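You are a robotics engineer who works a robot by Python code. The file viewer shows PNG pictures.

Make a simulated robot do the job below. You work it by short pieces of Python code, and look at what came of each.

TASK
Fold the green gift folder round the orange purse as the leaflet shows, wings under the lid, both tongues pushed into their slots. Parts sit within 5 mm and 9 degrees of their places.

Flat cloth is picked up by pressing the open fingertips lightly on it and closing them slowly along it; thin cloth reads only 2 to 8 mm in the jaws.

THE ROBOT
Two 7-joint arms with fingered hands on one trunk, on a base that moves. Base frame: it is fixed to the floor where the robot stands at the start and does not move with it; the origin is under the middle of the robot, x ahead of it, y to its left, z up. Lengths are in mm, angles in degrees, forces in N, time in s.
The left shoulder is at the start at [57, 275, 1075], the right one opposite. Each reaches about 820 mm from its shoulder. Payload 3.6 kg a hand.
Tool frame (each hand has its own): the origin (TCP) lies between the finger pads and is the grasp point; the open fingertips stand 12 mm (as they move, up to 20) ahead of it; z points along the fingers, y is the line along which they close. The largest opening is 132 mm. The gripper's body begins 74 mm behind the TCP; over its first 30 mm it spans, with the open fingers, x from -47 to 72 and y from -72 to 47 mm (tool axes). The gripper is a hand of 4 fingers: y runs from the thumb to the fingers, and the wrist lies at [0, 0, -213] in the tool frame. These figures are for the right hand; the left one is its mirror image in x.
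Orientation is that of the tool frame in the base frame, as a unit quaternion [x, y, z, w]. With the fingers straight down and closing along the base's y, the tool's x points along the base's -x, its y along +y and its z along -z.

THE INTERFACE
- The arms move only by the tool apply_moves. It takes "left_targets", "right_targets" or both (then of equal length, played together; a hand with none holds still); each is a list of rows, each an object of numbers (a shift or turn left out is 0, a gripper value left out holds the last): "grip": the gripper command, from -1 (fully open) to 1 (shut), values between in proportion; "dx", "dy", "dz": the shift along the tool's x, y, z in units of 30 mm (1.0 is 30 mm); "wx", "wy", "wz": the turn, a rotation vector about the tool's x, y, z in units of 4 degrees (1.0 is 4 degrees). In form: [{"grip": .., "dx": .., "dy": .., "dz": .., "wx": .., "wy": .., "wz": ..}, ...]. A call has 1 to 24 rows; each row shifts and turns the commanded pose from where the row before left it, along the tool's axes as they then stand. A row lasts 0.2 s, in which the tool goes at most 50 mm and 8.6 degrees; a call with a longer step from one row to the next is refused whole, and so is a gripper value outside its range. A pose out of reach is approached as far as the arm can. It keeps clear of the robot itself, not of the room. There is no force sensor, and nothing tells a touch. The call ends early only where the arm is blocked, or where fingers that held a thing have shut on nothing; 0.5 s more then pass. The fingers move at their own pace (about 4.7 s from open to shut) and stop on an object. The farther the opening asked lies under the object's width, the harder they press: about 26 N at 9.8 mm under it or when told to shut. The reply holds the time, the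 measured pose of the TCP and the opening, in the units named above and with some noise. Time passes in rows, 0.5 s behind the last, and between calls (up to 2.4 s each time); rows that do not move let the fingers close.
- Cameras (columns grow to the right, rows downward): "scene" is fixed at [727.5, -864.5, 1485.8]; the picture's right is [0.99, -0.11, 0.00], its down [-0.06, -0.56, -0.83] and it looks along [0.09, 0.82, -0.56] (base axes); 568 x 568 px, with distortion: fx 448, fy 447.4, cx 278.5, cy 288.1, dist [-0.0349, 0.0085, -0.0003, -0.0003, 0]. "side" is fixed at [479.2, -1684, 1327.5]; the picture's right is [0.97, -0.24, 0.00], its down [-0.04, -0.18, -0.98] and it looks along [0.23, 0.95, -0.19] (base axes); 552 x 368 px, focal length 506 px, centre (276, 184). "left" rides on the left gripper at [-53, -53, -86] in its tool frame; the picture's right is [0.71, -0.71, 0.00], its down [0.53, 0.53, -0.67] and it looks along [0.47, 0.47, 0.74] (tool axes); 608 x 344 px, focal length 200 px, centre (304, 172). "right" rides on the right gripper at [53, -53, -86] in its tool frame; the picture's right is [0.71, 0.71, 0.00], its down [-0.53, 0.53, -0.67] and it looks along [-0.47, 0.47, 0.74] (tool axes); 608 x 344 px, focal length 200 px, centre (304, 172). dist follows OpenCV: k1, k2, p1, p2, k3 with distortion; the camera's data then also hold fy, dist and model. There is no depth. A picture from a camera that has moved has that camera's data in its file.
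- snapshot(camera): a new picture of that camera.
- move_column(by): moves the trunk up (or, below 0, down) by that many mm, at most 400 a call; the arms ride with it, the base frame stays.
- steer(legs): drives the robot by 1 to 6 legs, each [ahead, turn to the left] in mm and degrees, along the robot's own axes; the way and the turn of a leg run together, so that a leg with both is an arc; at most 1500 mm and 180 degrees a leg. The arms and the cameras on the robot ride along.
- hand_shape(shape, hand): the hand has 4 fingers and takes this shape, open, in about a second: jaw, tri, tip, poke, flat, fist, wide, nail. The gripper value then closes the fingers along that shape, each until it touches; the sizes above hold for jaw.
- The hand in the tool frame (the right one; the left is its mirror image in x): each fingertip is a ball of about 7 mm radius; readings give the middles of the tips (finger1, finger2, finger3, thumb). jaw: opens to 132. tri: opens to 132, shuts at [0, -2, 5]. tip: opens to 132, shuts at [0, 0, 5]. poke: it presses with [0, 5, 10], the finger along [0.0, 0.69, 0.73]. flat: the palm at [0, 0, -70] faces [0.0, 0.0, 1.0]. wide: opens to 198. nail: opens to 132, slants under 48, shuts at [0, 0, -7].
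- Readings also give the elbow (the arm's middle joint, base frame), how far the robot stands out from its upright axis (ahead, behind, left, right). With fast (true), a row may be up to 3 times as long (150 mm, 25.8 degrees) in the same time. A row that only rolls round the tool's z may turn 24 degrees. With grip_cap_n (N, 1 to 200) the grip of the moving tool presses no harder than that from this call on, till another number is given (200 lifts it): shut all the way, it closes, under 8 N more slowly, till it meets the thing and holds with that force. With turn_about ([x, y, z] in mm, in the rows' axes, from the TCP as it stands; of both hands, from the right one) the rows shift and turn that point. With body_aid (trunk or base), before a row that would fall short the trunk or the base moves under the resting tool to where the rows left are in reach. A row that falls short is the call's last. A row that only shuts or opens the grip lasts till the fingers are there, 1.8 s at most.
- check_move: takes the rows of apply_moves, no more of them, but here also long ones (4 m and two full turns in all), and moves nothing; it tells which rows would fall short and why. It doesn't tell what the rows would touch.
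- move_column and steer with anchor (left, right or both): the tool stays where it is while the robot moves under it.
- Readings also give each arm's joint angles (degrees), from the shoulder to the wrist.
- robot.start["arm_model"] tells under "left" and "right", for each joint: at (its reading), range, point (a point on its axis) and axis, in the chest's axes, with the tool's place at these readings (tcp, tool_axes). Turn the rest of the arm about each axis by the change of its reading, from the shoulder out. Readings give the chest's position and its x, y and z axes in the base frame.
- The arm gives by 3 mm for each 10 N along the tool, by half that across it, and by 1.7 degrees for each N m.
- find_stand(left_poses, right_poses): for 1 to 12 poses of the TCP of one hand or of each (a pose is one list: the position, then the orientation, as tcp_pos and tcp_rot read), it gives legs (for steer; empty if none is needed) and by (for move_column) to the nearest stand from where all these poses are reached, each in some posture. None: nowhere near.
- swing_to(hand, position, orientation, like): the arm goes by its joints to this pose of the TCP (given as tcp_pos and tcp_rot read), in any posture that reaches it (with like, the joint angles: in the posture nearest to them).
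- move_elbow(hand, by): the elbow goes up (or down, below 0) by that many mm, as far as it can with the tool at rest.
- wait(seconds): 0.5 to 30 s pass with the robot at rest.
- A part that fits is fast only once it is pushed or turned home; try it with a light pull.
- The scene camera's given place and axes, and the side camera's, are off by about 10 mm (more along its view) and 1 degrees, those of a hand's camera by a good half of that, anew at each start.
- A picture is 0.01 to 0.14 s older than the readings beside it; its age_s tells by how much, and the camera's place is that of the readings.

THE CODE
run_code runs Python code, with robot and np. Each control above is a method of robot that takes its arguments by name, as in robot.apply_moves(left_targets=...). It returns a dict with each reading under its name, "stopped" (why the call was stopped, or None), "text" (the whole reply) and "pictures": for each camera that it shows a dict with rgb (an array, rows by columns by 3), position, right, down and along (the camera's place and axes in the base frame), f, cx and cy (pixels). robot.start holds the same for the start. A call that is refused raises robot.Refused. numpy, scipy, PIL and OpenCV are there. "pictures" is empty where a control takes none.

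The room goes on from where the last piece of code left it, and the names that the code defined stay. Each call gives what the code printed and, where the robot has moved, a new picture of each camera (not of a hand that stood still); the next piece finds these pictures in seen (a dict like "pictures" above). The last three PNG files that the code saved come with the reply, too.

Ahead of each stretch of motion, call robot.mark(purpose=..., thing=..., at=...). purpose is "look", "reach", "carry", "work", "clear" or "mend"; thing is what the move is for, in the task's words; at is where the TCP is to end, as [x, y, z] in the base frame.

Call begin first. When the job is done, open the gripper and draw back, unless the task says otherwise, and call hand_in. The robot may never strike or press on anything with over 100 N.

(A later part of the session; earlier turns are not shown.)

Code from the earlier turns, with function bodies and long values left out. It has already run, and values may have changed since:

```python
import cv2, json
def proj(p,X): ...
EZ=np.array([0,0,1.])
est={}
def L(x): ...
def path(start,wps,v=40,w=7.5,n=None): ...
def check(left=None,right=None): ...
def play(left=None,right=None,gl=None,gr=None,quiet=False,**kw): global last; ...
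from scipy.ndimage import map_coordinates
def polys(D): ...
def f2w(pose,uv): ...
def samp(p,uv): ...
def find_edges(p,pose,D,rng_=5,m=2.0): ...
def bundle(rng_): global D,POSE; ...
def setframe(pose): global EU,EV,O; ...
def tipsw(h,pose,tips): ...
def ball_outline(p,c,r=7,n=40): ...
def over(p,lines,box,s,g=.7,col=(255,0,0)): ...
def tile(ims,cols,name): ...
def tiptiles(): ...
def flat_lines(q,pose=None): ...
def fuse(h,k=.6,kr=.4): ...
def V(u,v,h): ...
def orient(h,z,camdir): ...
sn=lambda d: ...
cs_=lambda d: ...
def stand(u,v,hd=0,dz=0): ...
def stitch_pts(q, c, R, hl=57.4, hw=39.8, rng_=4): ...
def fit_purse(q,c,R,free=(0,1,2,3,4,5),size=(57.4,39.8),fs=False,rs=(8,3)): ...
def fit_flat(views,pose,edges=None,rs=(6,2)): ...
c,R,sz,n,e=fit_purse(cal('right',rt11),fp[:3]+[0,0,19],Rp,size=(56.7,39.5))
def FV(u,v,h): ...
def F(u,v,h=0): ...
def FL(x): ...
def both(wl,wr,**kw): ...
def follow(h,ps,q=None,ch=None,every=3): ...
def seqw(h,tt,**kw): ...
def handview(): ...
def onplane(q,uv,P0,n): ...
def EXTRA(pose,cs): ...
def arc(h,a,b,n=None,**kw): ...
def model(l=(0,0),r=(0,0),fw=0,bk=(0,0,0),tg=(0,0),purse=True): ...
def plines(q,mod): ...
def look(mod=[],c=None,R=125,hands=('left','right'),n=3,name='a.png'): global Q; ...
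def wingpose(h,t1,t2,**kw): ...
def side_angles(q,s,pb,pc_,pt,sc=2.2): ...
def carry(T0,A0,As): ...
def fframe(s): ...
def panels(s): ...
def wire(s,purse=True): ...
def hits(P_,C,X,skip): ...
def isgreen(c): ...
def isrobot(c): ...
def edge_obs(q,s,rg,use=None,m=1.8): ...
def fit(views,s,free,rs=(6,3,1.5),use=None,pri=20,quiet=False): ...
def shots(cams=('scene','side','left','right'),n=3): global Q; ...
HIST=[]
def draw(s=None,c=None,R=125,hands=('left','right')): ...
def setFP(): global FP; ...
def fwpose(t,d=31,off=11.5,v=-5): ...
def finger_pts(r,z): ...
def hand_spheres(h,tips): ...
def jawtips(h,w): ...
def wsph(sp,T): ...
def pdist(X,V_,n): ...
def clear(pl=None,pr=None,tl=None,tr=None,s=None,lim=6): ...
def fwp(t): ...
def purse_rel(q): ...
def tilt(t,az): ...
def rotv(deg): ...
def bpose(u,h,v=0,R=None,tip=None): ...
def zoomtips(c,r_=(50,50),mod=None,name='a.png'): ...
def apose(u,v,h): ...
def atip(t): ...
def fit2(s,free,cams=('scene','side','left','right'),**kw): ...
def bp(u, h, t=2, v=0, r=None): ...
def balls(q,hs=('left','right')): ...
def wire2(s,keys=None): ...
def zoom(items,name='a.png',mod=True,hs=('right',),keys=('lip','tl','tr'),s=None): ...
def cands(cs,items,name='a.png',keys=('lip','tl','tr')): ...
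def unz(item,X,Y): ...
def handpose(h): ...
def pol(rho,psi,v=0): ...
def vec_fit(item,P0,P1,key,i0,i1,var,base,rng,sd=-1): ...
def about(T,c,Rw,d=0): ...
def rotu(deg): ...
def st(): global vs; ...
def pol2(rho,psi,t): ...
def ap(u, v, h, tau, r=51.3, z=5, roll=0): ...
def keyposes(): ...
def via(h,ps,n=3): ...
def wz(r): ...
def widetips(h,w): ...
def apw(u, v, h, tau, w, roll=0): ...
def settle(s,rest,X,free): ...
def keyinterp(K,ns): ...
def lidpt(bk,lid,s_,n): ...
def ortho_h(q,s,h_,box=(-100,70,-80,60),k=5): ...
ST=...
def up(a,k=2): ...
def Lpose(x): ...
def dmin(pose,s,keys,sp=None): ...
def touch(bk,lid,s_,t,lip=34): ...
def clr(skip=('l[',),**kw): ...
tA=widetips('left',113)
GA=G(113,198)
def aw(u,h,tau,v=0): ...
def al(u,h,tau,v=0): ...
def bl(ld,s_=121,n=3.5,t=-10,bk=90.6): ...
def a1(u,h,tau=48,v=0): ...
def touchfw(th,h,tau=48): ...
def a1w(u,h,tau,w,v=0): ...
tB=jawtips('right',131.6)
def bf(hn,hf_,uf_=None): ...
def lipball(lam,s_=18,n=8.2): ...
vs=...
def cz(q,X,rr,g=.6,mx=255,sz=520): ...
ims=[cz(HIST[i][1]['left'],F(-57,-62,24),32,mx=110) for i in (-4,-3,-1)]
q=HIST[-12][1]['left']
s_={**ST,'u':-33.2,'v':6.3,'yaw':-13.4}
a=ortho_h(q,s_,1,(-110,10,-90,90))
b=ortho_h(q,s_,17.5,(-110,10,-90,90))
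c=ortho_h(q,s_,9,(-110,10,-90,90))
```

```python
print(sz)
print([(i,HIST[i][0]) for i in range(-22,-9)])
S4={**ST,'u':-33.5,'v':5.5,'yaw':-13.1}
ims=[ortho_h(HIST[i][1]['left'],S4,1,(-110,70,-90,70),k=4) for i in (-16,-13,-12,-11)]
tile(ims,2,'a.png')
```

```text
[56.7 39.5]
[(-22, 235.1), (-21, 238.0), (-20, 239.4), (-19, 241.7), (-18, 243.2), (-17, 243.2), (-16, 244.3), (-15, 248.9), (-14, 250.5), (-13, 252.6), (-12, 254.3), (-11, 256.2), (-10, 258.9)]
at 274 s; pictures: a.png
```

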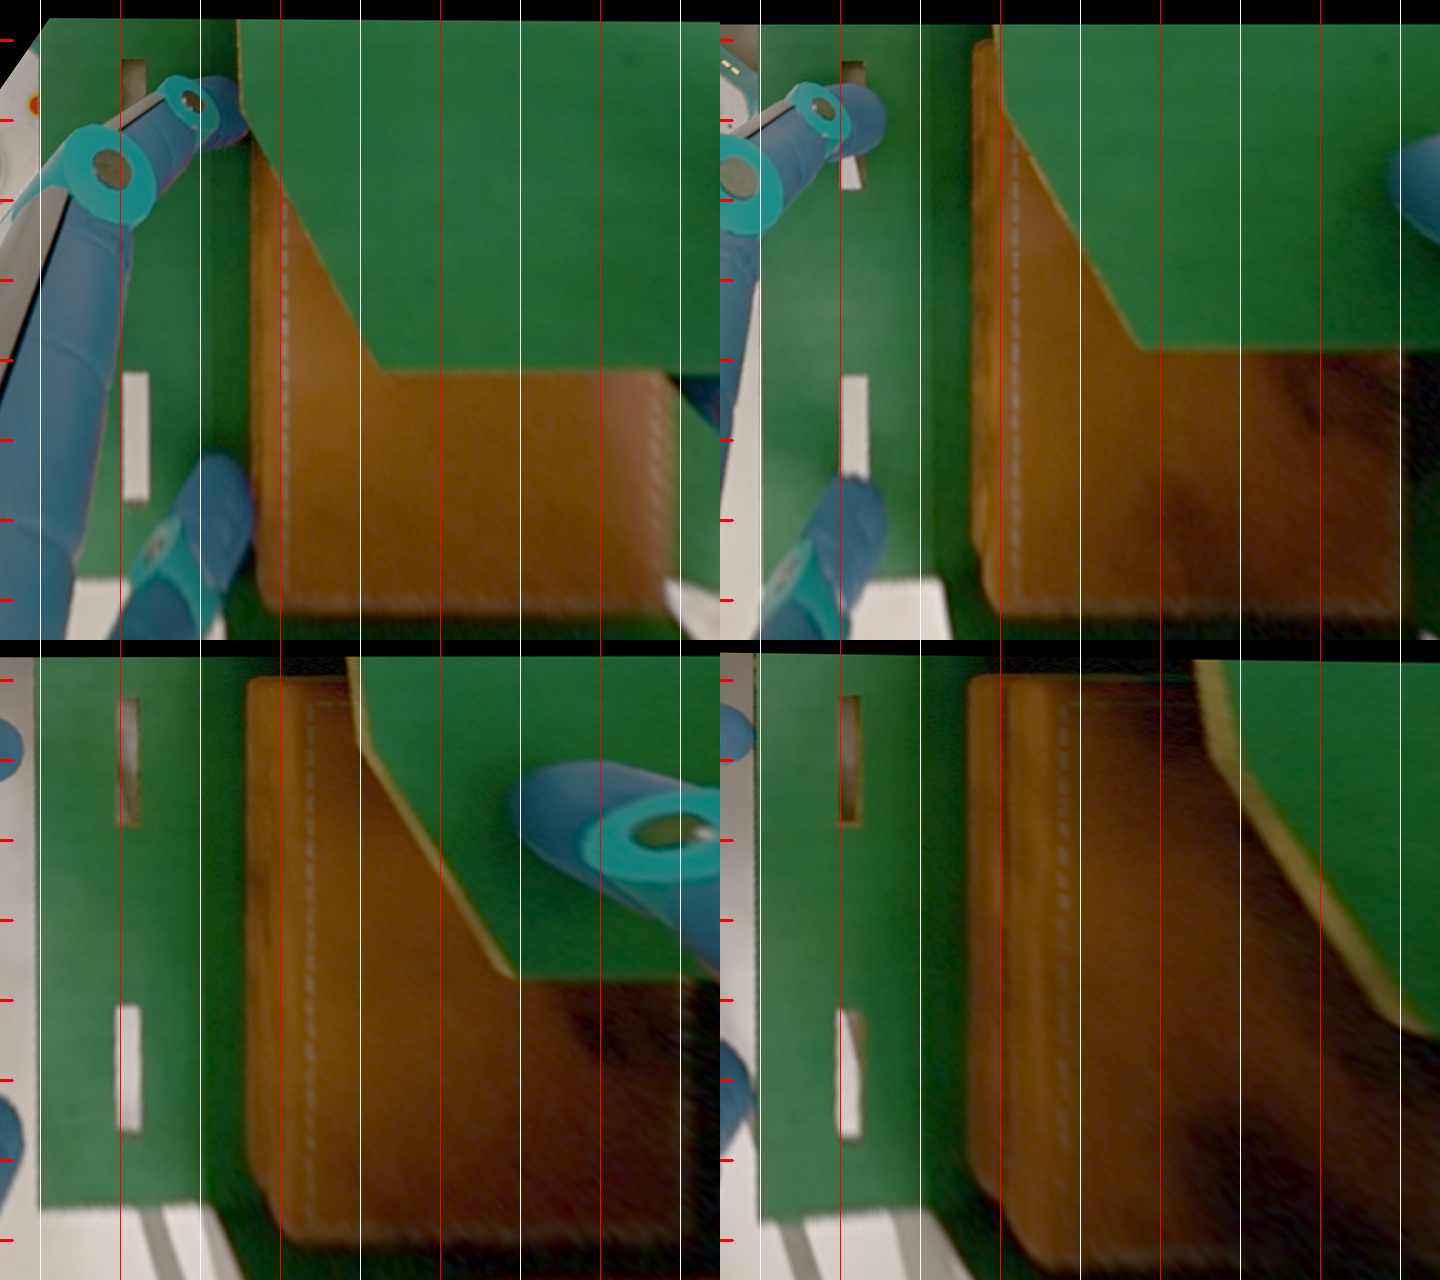

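```python
XB=FL(tipsw('right',est['right'],tB)); uf,hf,vf=XB[2:,0].mean(),XB[2:,2].mean(),XB[:,1].mean(); print(XB.round(1))
pA=path(est['left'],[aw(-82,26.5,58),aw(-71,26,44)],n=8)
pP=[aw(-68,25.8,44),aw(-65,25.6,44),aw(-62.5,25.5,44),aw(-61.5,25.5,44)]
pr=[bf(55.5,33.3,uf+1.5),bf(57,34.5,uf+4.5)]; pr+=path(pr[-1],[bf(80,58,uf+12),bp(-20,130,-11,-10),bp(-20,190,-10,-40)],n=9)
pl=[aw(x,25.5,44) for x in (-61.5,-61.5,-61,-59,-55.5,-51.5,-47.5,-43.5,-40,-37.5,-36.5)]
clr(skip=('r[','l[83]-l','l[62]-l'),pl=pA,tl=tA,lim=10)
print(L(tipsw('left',pl[-1],tA)).round(0))
if check(pA+pP+pl) and check(right=pr):
    robot.mark(purpose='reach',thing='both tongues',at=pA[-1][0].tolist()); play(pA,gl=GA,quiet=True)
    robot.mark(purpose='work',thing='both tongues',at=pP[-1][0].tolist()); play(pP,gl=GA)
    robot.mark(purpose='mend',thing='green gift folder',at=pl[-1][0].tolist()); play(pl,pr,gl=GA); st()
    s_=fit(vs,{**ST,'u':-5,'v':-1,'lip':88},['u','v','yaw','bk','lid']); draw(s_,R=120)
```

```text
[[-36.  -49.5  55.5]
 [-35.9  53.5  55.5]
 [ 64.6  53.4  33.3]
 [ 64.5 -49.6  33.3]]
5 l[83]-tl:9 l[62]-tr:9
6 l[83]-fw:9 l[83]-tl:5 l[62]-tr:5
7 l[83]-fw:7 l[83]-tl:3 l[62]-tr:3
[[-123.   71.  -37.]
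 [-143.  -16.  -37.]
 [ -80.  -31.   26.]
 [ -60.   57.   26.]]
every row is in reach
left fingertips at the last pose, as now bent (base frame): [[493.0, 87.0, 815.0], [501.0, -3.0, 815.0], [566.0, 4.0, 877.0], [557.0, 93.0, 877.0]]
every row is in reach
right fingertips at the last pose, as now bent (base frame): [[586.0, -40.0, 1043.0], [577.0, 62.0, 1043.0], [677.0, 72.0, 1025.0], [686.0, -30.0, 1025.0]]
t 277.8 chest [177.6, -172.2, 1052.1] ["left joints allow a turn about the tool's z of: [80.0, -180.0]"]
  left uvh [-130.65   25.02   -1.79] err [-1.67 -1.86  0.3 ] rot err [ 0.   -0.45 -0.16] w 113.3 q [97.7, 15.7, -87.8, 110.7, 41.4, -60.2, -54.3] 
    tips [[-63.0, -0.3, 5.3], [0.3, 64.4, 5.5], [62.8, -0.4, 5.9], [-0.8, -62.9, 5.4]]
t 280.5 chest [177.7, -172.1, 1051.7] ["left joints allow a turn about the tool's z of: [70.0, -170.0]", "right joints allow a turn about the tool's z of: [230.0, -140.0]"]
  left uvh [-105.17   19.86   -1.41] err [-0.55 -1.4   0.68] rot err [ 0.08 -0.31 -0.01] w 113.4 q [98.6, 12.9, -87.5, 103.8, 44.1, -57.5, -57.5] 
    tips [[-63.0, -0.3, 5.3], [0.3, 64.4, 5.5], [63.2, -0.4, 4.5], [0.4, -62.8, 6.2]]
  right uvh [-12.33 -42.4  187.12] err [ 0.29 -1.37  1.1 ] rot err [-0.03 -0.08 -0.19] w 131.9 q [128.9, 77.0, -107.9, 101.4, 131.8, -86.6, -41.1] 
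    tips [[72.2, -0.2, 5.1], [0.1, 71.5, 5.6], [-72.9, 0.1, 4.9], [0.5, -72.2, 6.1]]
B [[-19.2, -92.3, 190.9], [-18.7, 9.4, 190.3], [82.0, 10.2, 173.4], [80.7, -92.8, 172.4]]
A [[-100.5, 43.4, -36.0], [-101.1, -47.1, -37.1], [-37.2, -46.0, 26.6], [-36.2, 42.6, 25.5]]
u=-1.1(0.3) v=-1.8(0.3) yaw=-12.7(0.1) bk=91.9(0.2) lid=88.4(0.3) [103, 65, 21, 128] mad 0.24
at 280 s; pictures: scene, right, left, side, a.png, b.png
```

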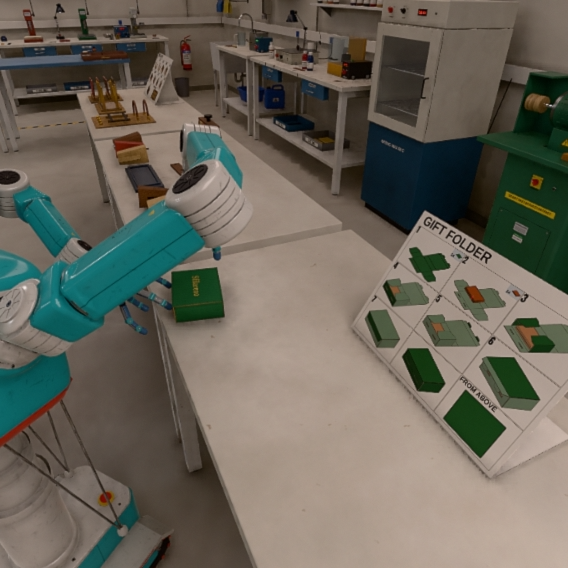

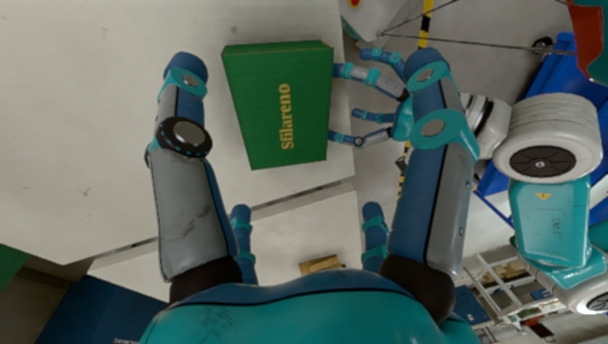

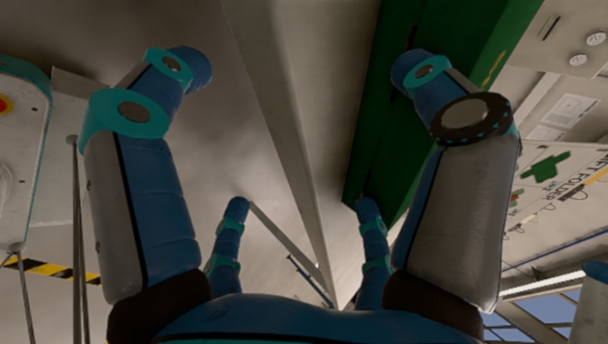

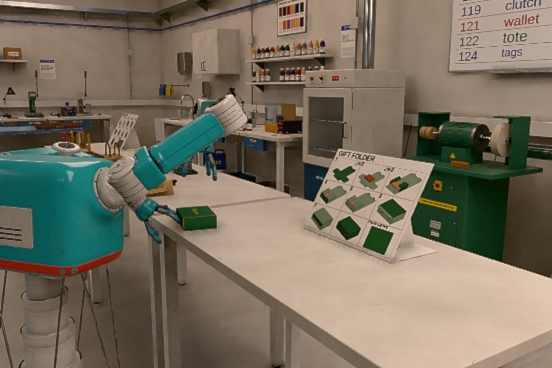

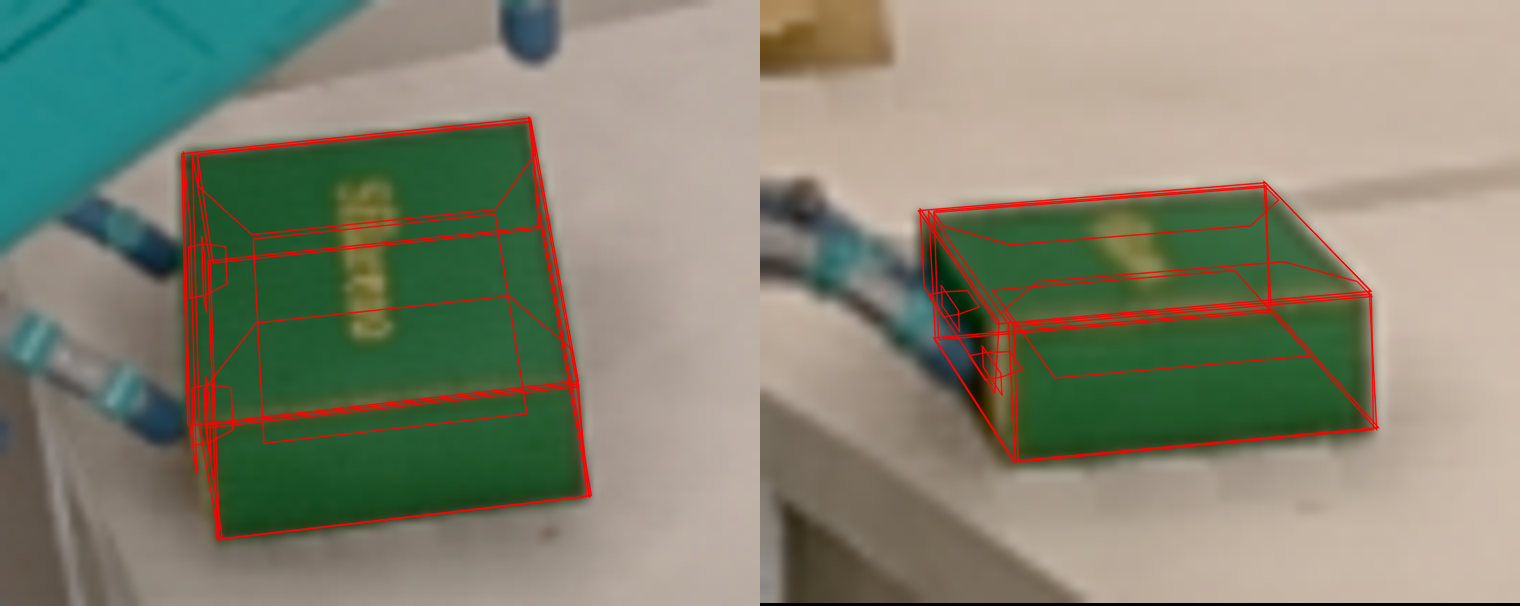

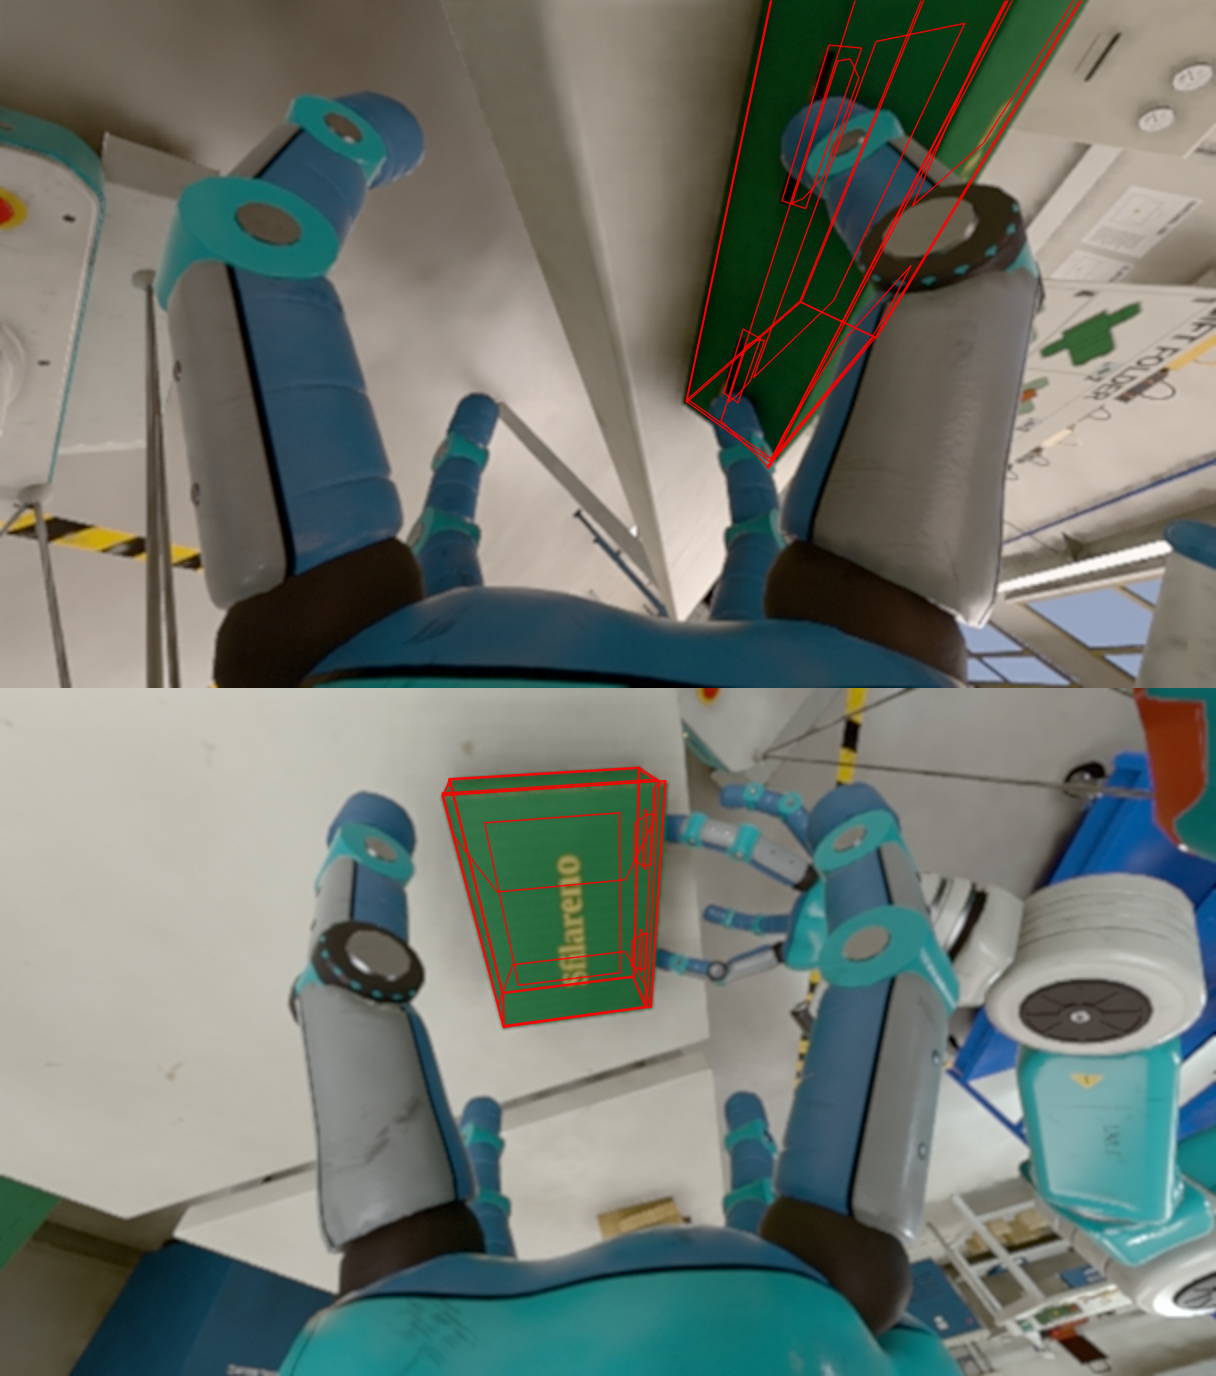

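```python
ST.update({k:s_[k] for k in('u','v','yaw','bk','lid','lip')}); setFP()
pl=path(est['left'],[aw(-98,40,44,8),aw(-118,85,43,55),aw(-112,115,42,100)],n=10)
clr(skip=('r[',),pl=pl,tl=tA,lim=8); clr(skip=('r[',),pl=pl[3:],tl=widetips('left',198),lim=20)
if check(pl):
    robot.mark(purpose='clear',thing='green gift folder',at=pl[-1][0].tolist())
    play(pl,gl=[GA]*3+[-1]*7); st()
    s_=fit(vs,ST,['u','v','yaw','bk','lid']); draw(s_,R=120)
    tile([cz(Q['left'],F(-10,20,22),75,.6,160,800),cz(Q['right'],F(0,0,30),75,.8,200,800)],2,'c.png')
```

```text
0 l[83]-lip:7
every row is in reach
left fingertips at the last pose, as now bent (base frame): [[439.0, 182.0, 907.0], [448.0, 93.0, 907.0], [514.0, 100.0, 967.0], [506.0, 189.0, 966.0]]
t 282.9 chest [177.7, -172.2, 1051.7] ["left joints allow a turn about the tool's z of: [260.0, -290.0]"]
  left uvh [-124.37  128.17   89.52] err [-0.19 -0.26  0.85] rot err [-0.1   0.09  0.25] w 195.5 q [104.7, 35.3, -82.6, 112.6, 64.5, -53.1, -73.3] 
    tips [[-102.3, 0.1, -16.1], [0.0, 104.1, -16.6], [103.8, 0.5, -18.4], [-0.1, -104.7, -18.0]]
B [[-53.4, -93.2, 190.9], [-52.4, 8.5, 190.3], [48.3, 8.8, 173.4], [46.5, -94.3, 172.4]]
A [[-213.8, 171.6, 53.0], [-214.4, 25.7, 52.8], [-106.5, 26.3, 152.2], [-106.2, 174.1, 152.2]]
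u=-1.3(0.3) v=-1.9(0.3) yaw=-12.7(0.1) bk=91.5(0.2) lid=89.2(0.3) [104, 79, 141, 131] mad 0.21
at 283 s; pictures: scene, left, side, a.png, b.png, c.png
```

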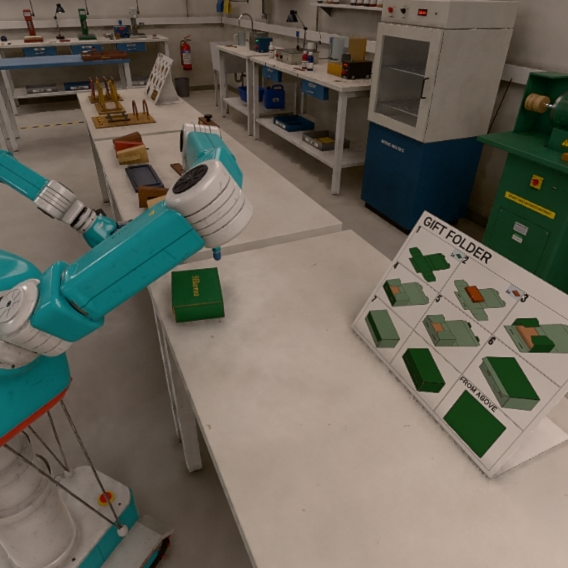

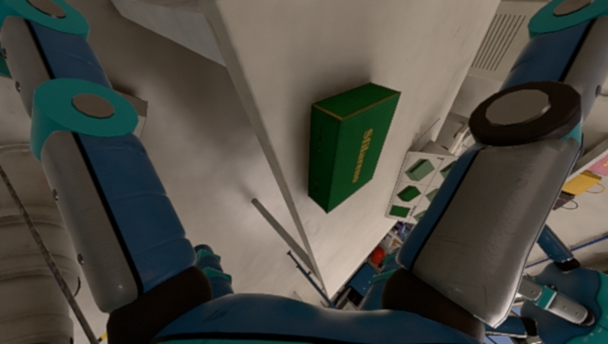

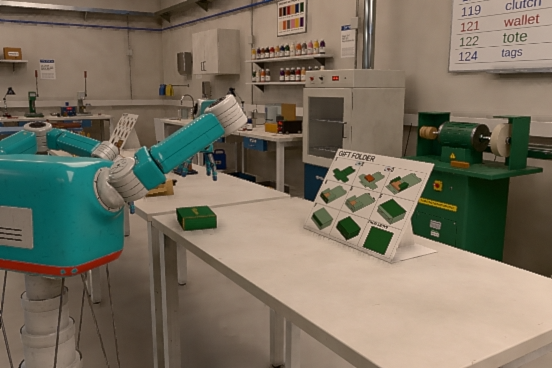

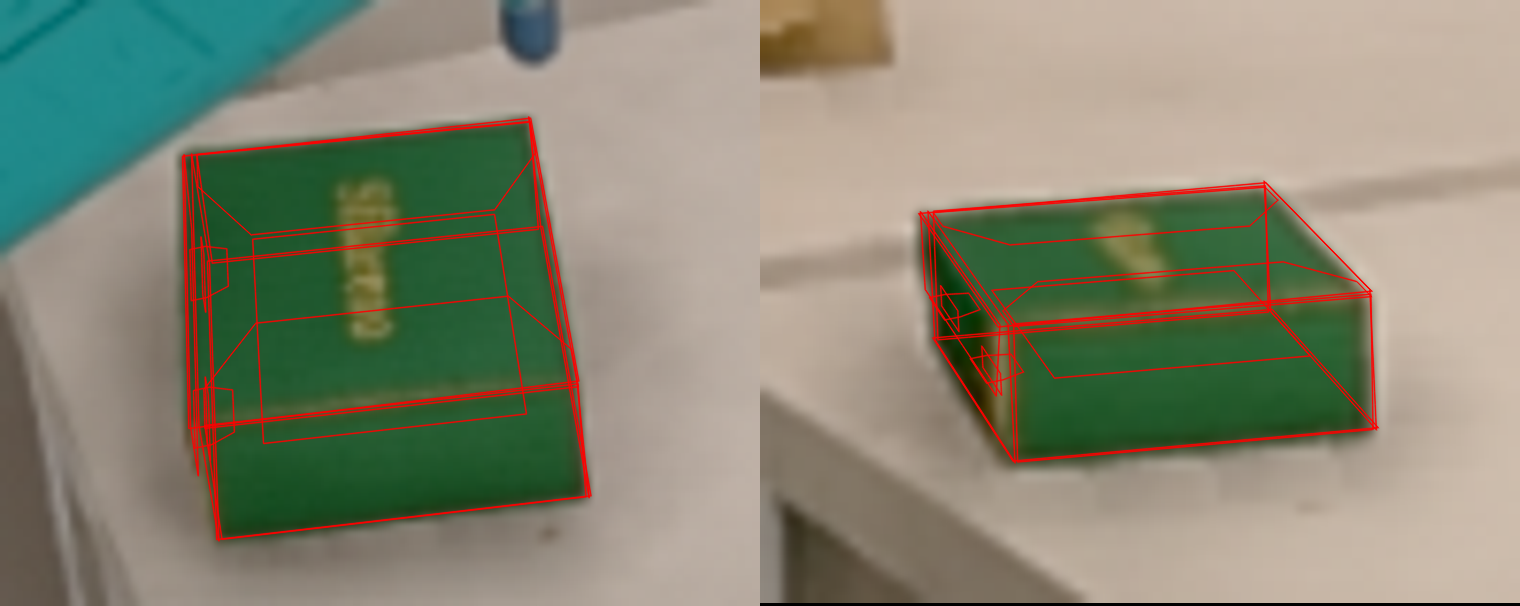

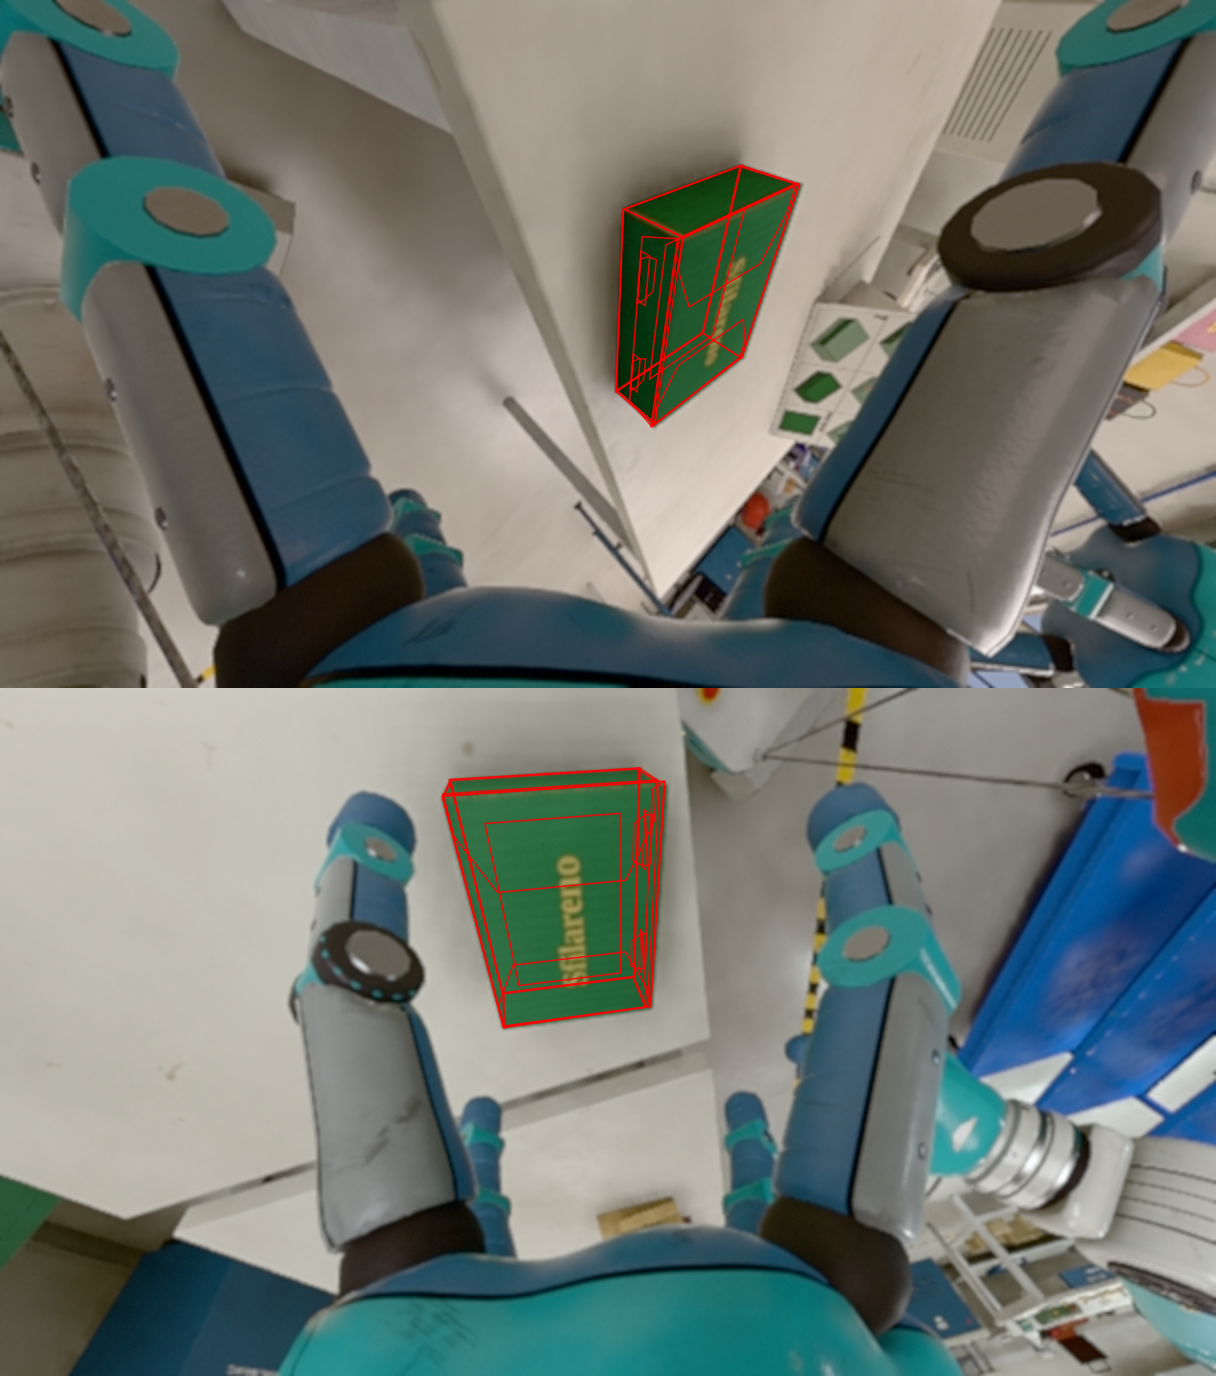

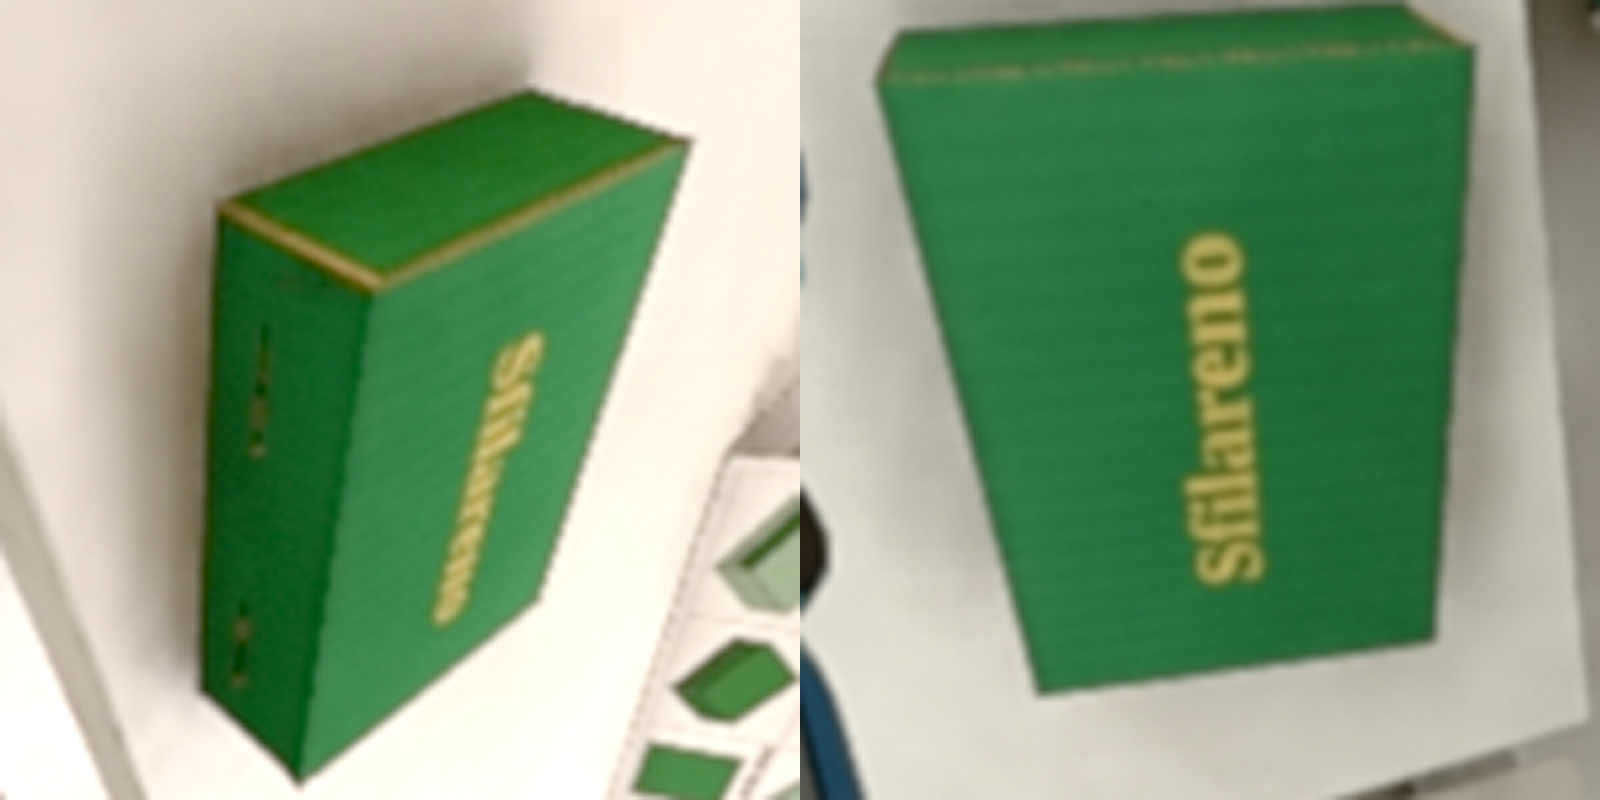

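```python
vs=shots(n=8); ims=[]
for cam,v_ in(('left',76),('scene',-76),('side',-76),('right',-76)):
    q=Q[cam]; uu,hh=np.meshgrid(np.arange(-70,70,.18),np.arange(55,-10,-.18))
    X=F(0,v_,0)+uu.reshape(-1,1)*FV(1,0,0)+hh.reshape(-1,1)*EZ; p=proj(q,X)-.5
    im=np.stack([map_coordinates(q['rgbf'][...,k],[p[:,1],p[:,0]],order=3).reshape(uu.shape) for k in range(3)],-1)
    ims.append(np.clip(255*(np.clip(im,0,None)/170)**.8,0,255).astype(np.uint8))
tile(ims,2,'a.png')
tile([robot.start['pictures']['scene']['rgb'],Q['scene']['rgb'].astype(np.uint8)],2,'b.png')
s_=fit(vs,ST,['u','v','yaw','bk','lid'])
```

```text
u=-1.3(0.3) v=-1.9(0.3) yaw=-12.7(0.1) bk=91.5(0.2) lid=89.1(0.3) [111, 79, 141, 131] mad 0.23
at 283 s; pictures: a.png, b.png
```

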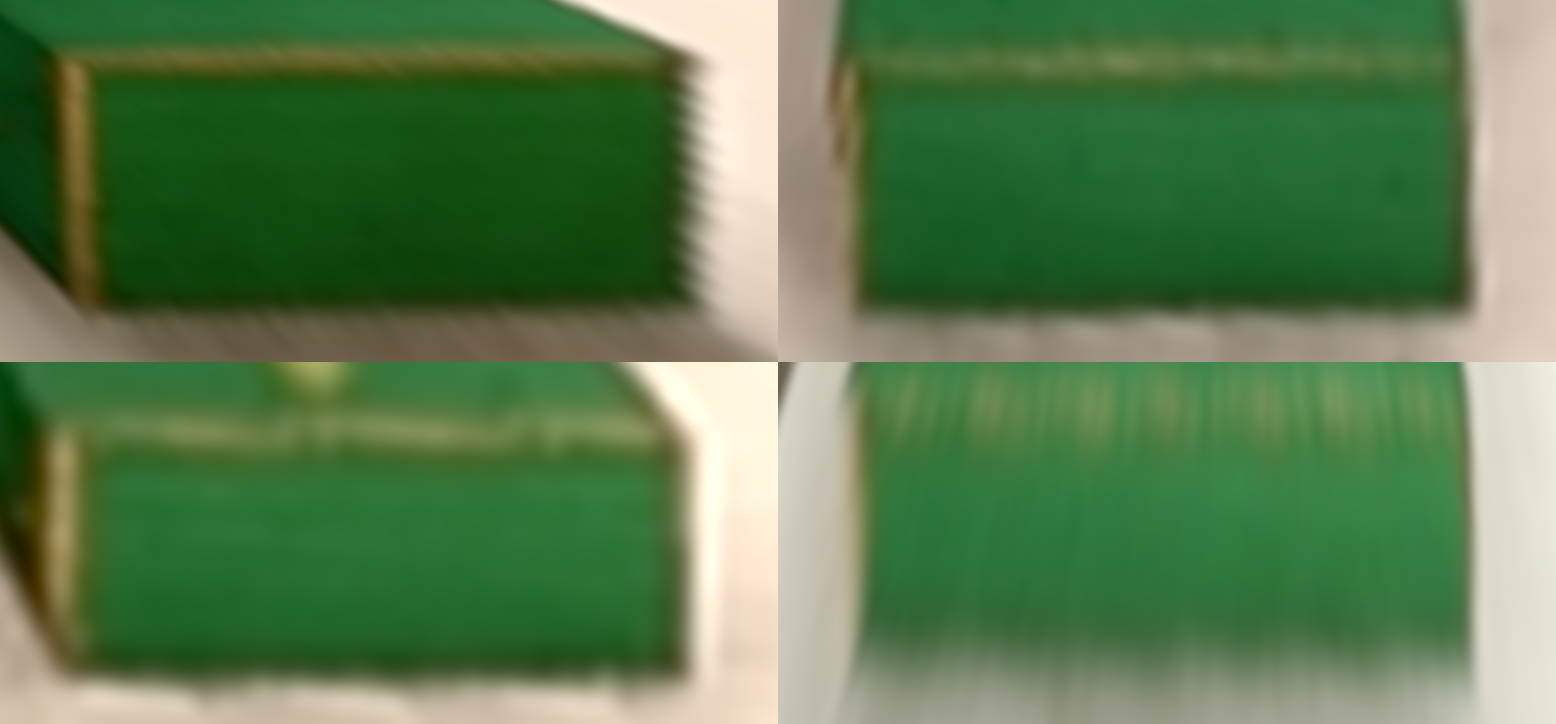

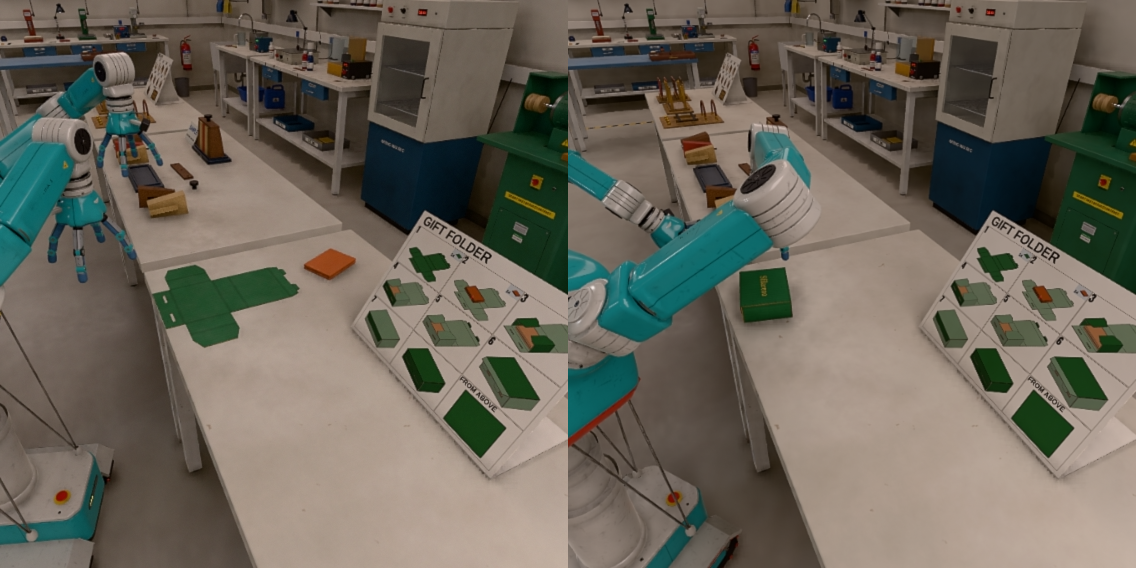

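Request:
hand_in()

```text
Handed in.
```

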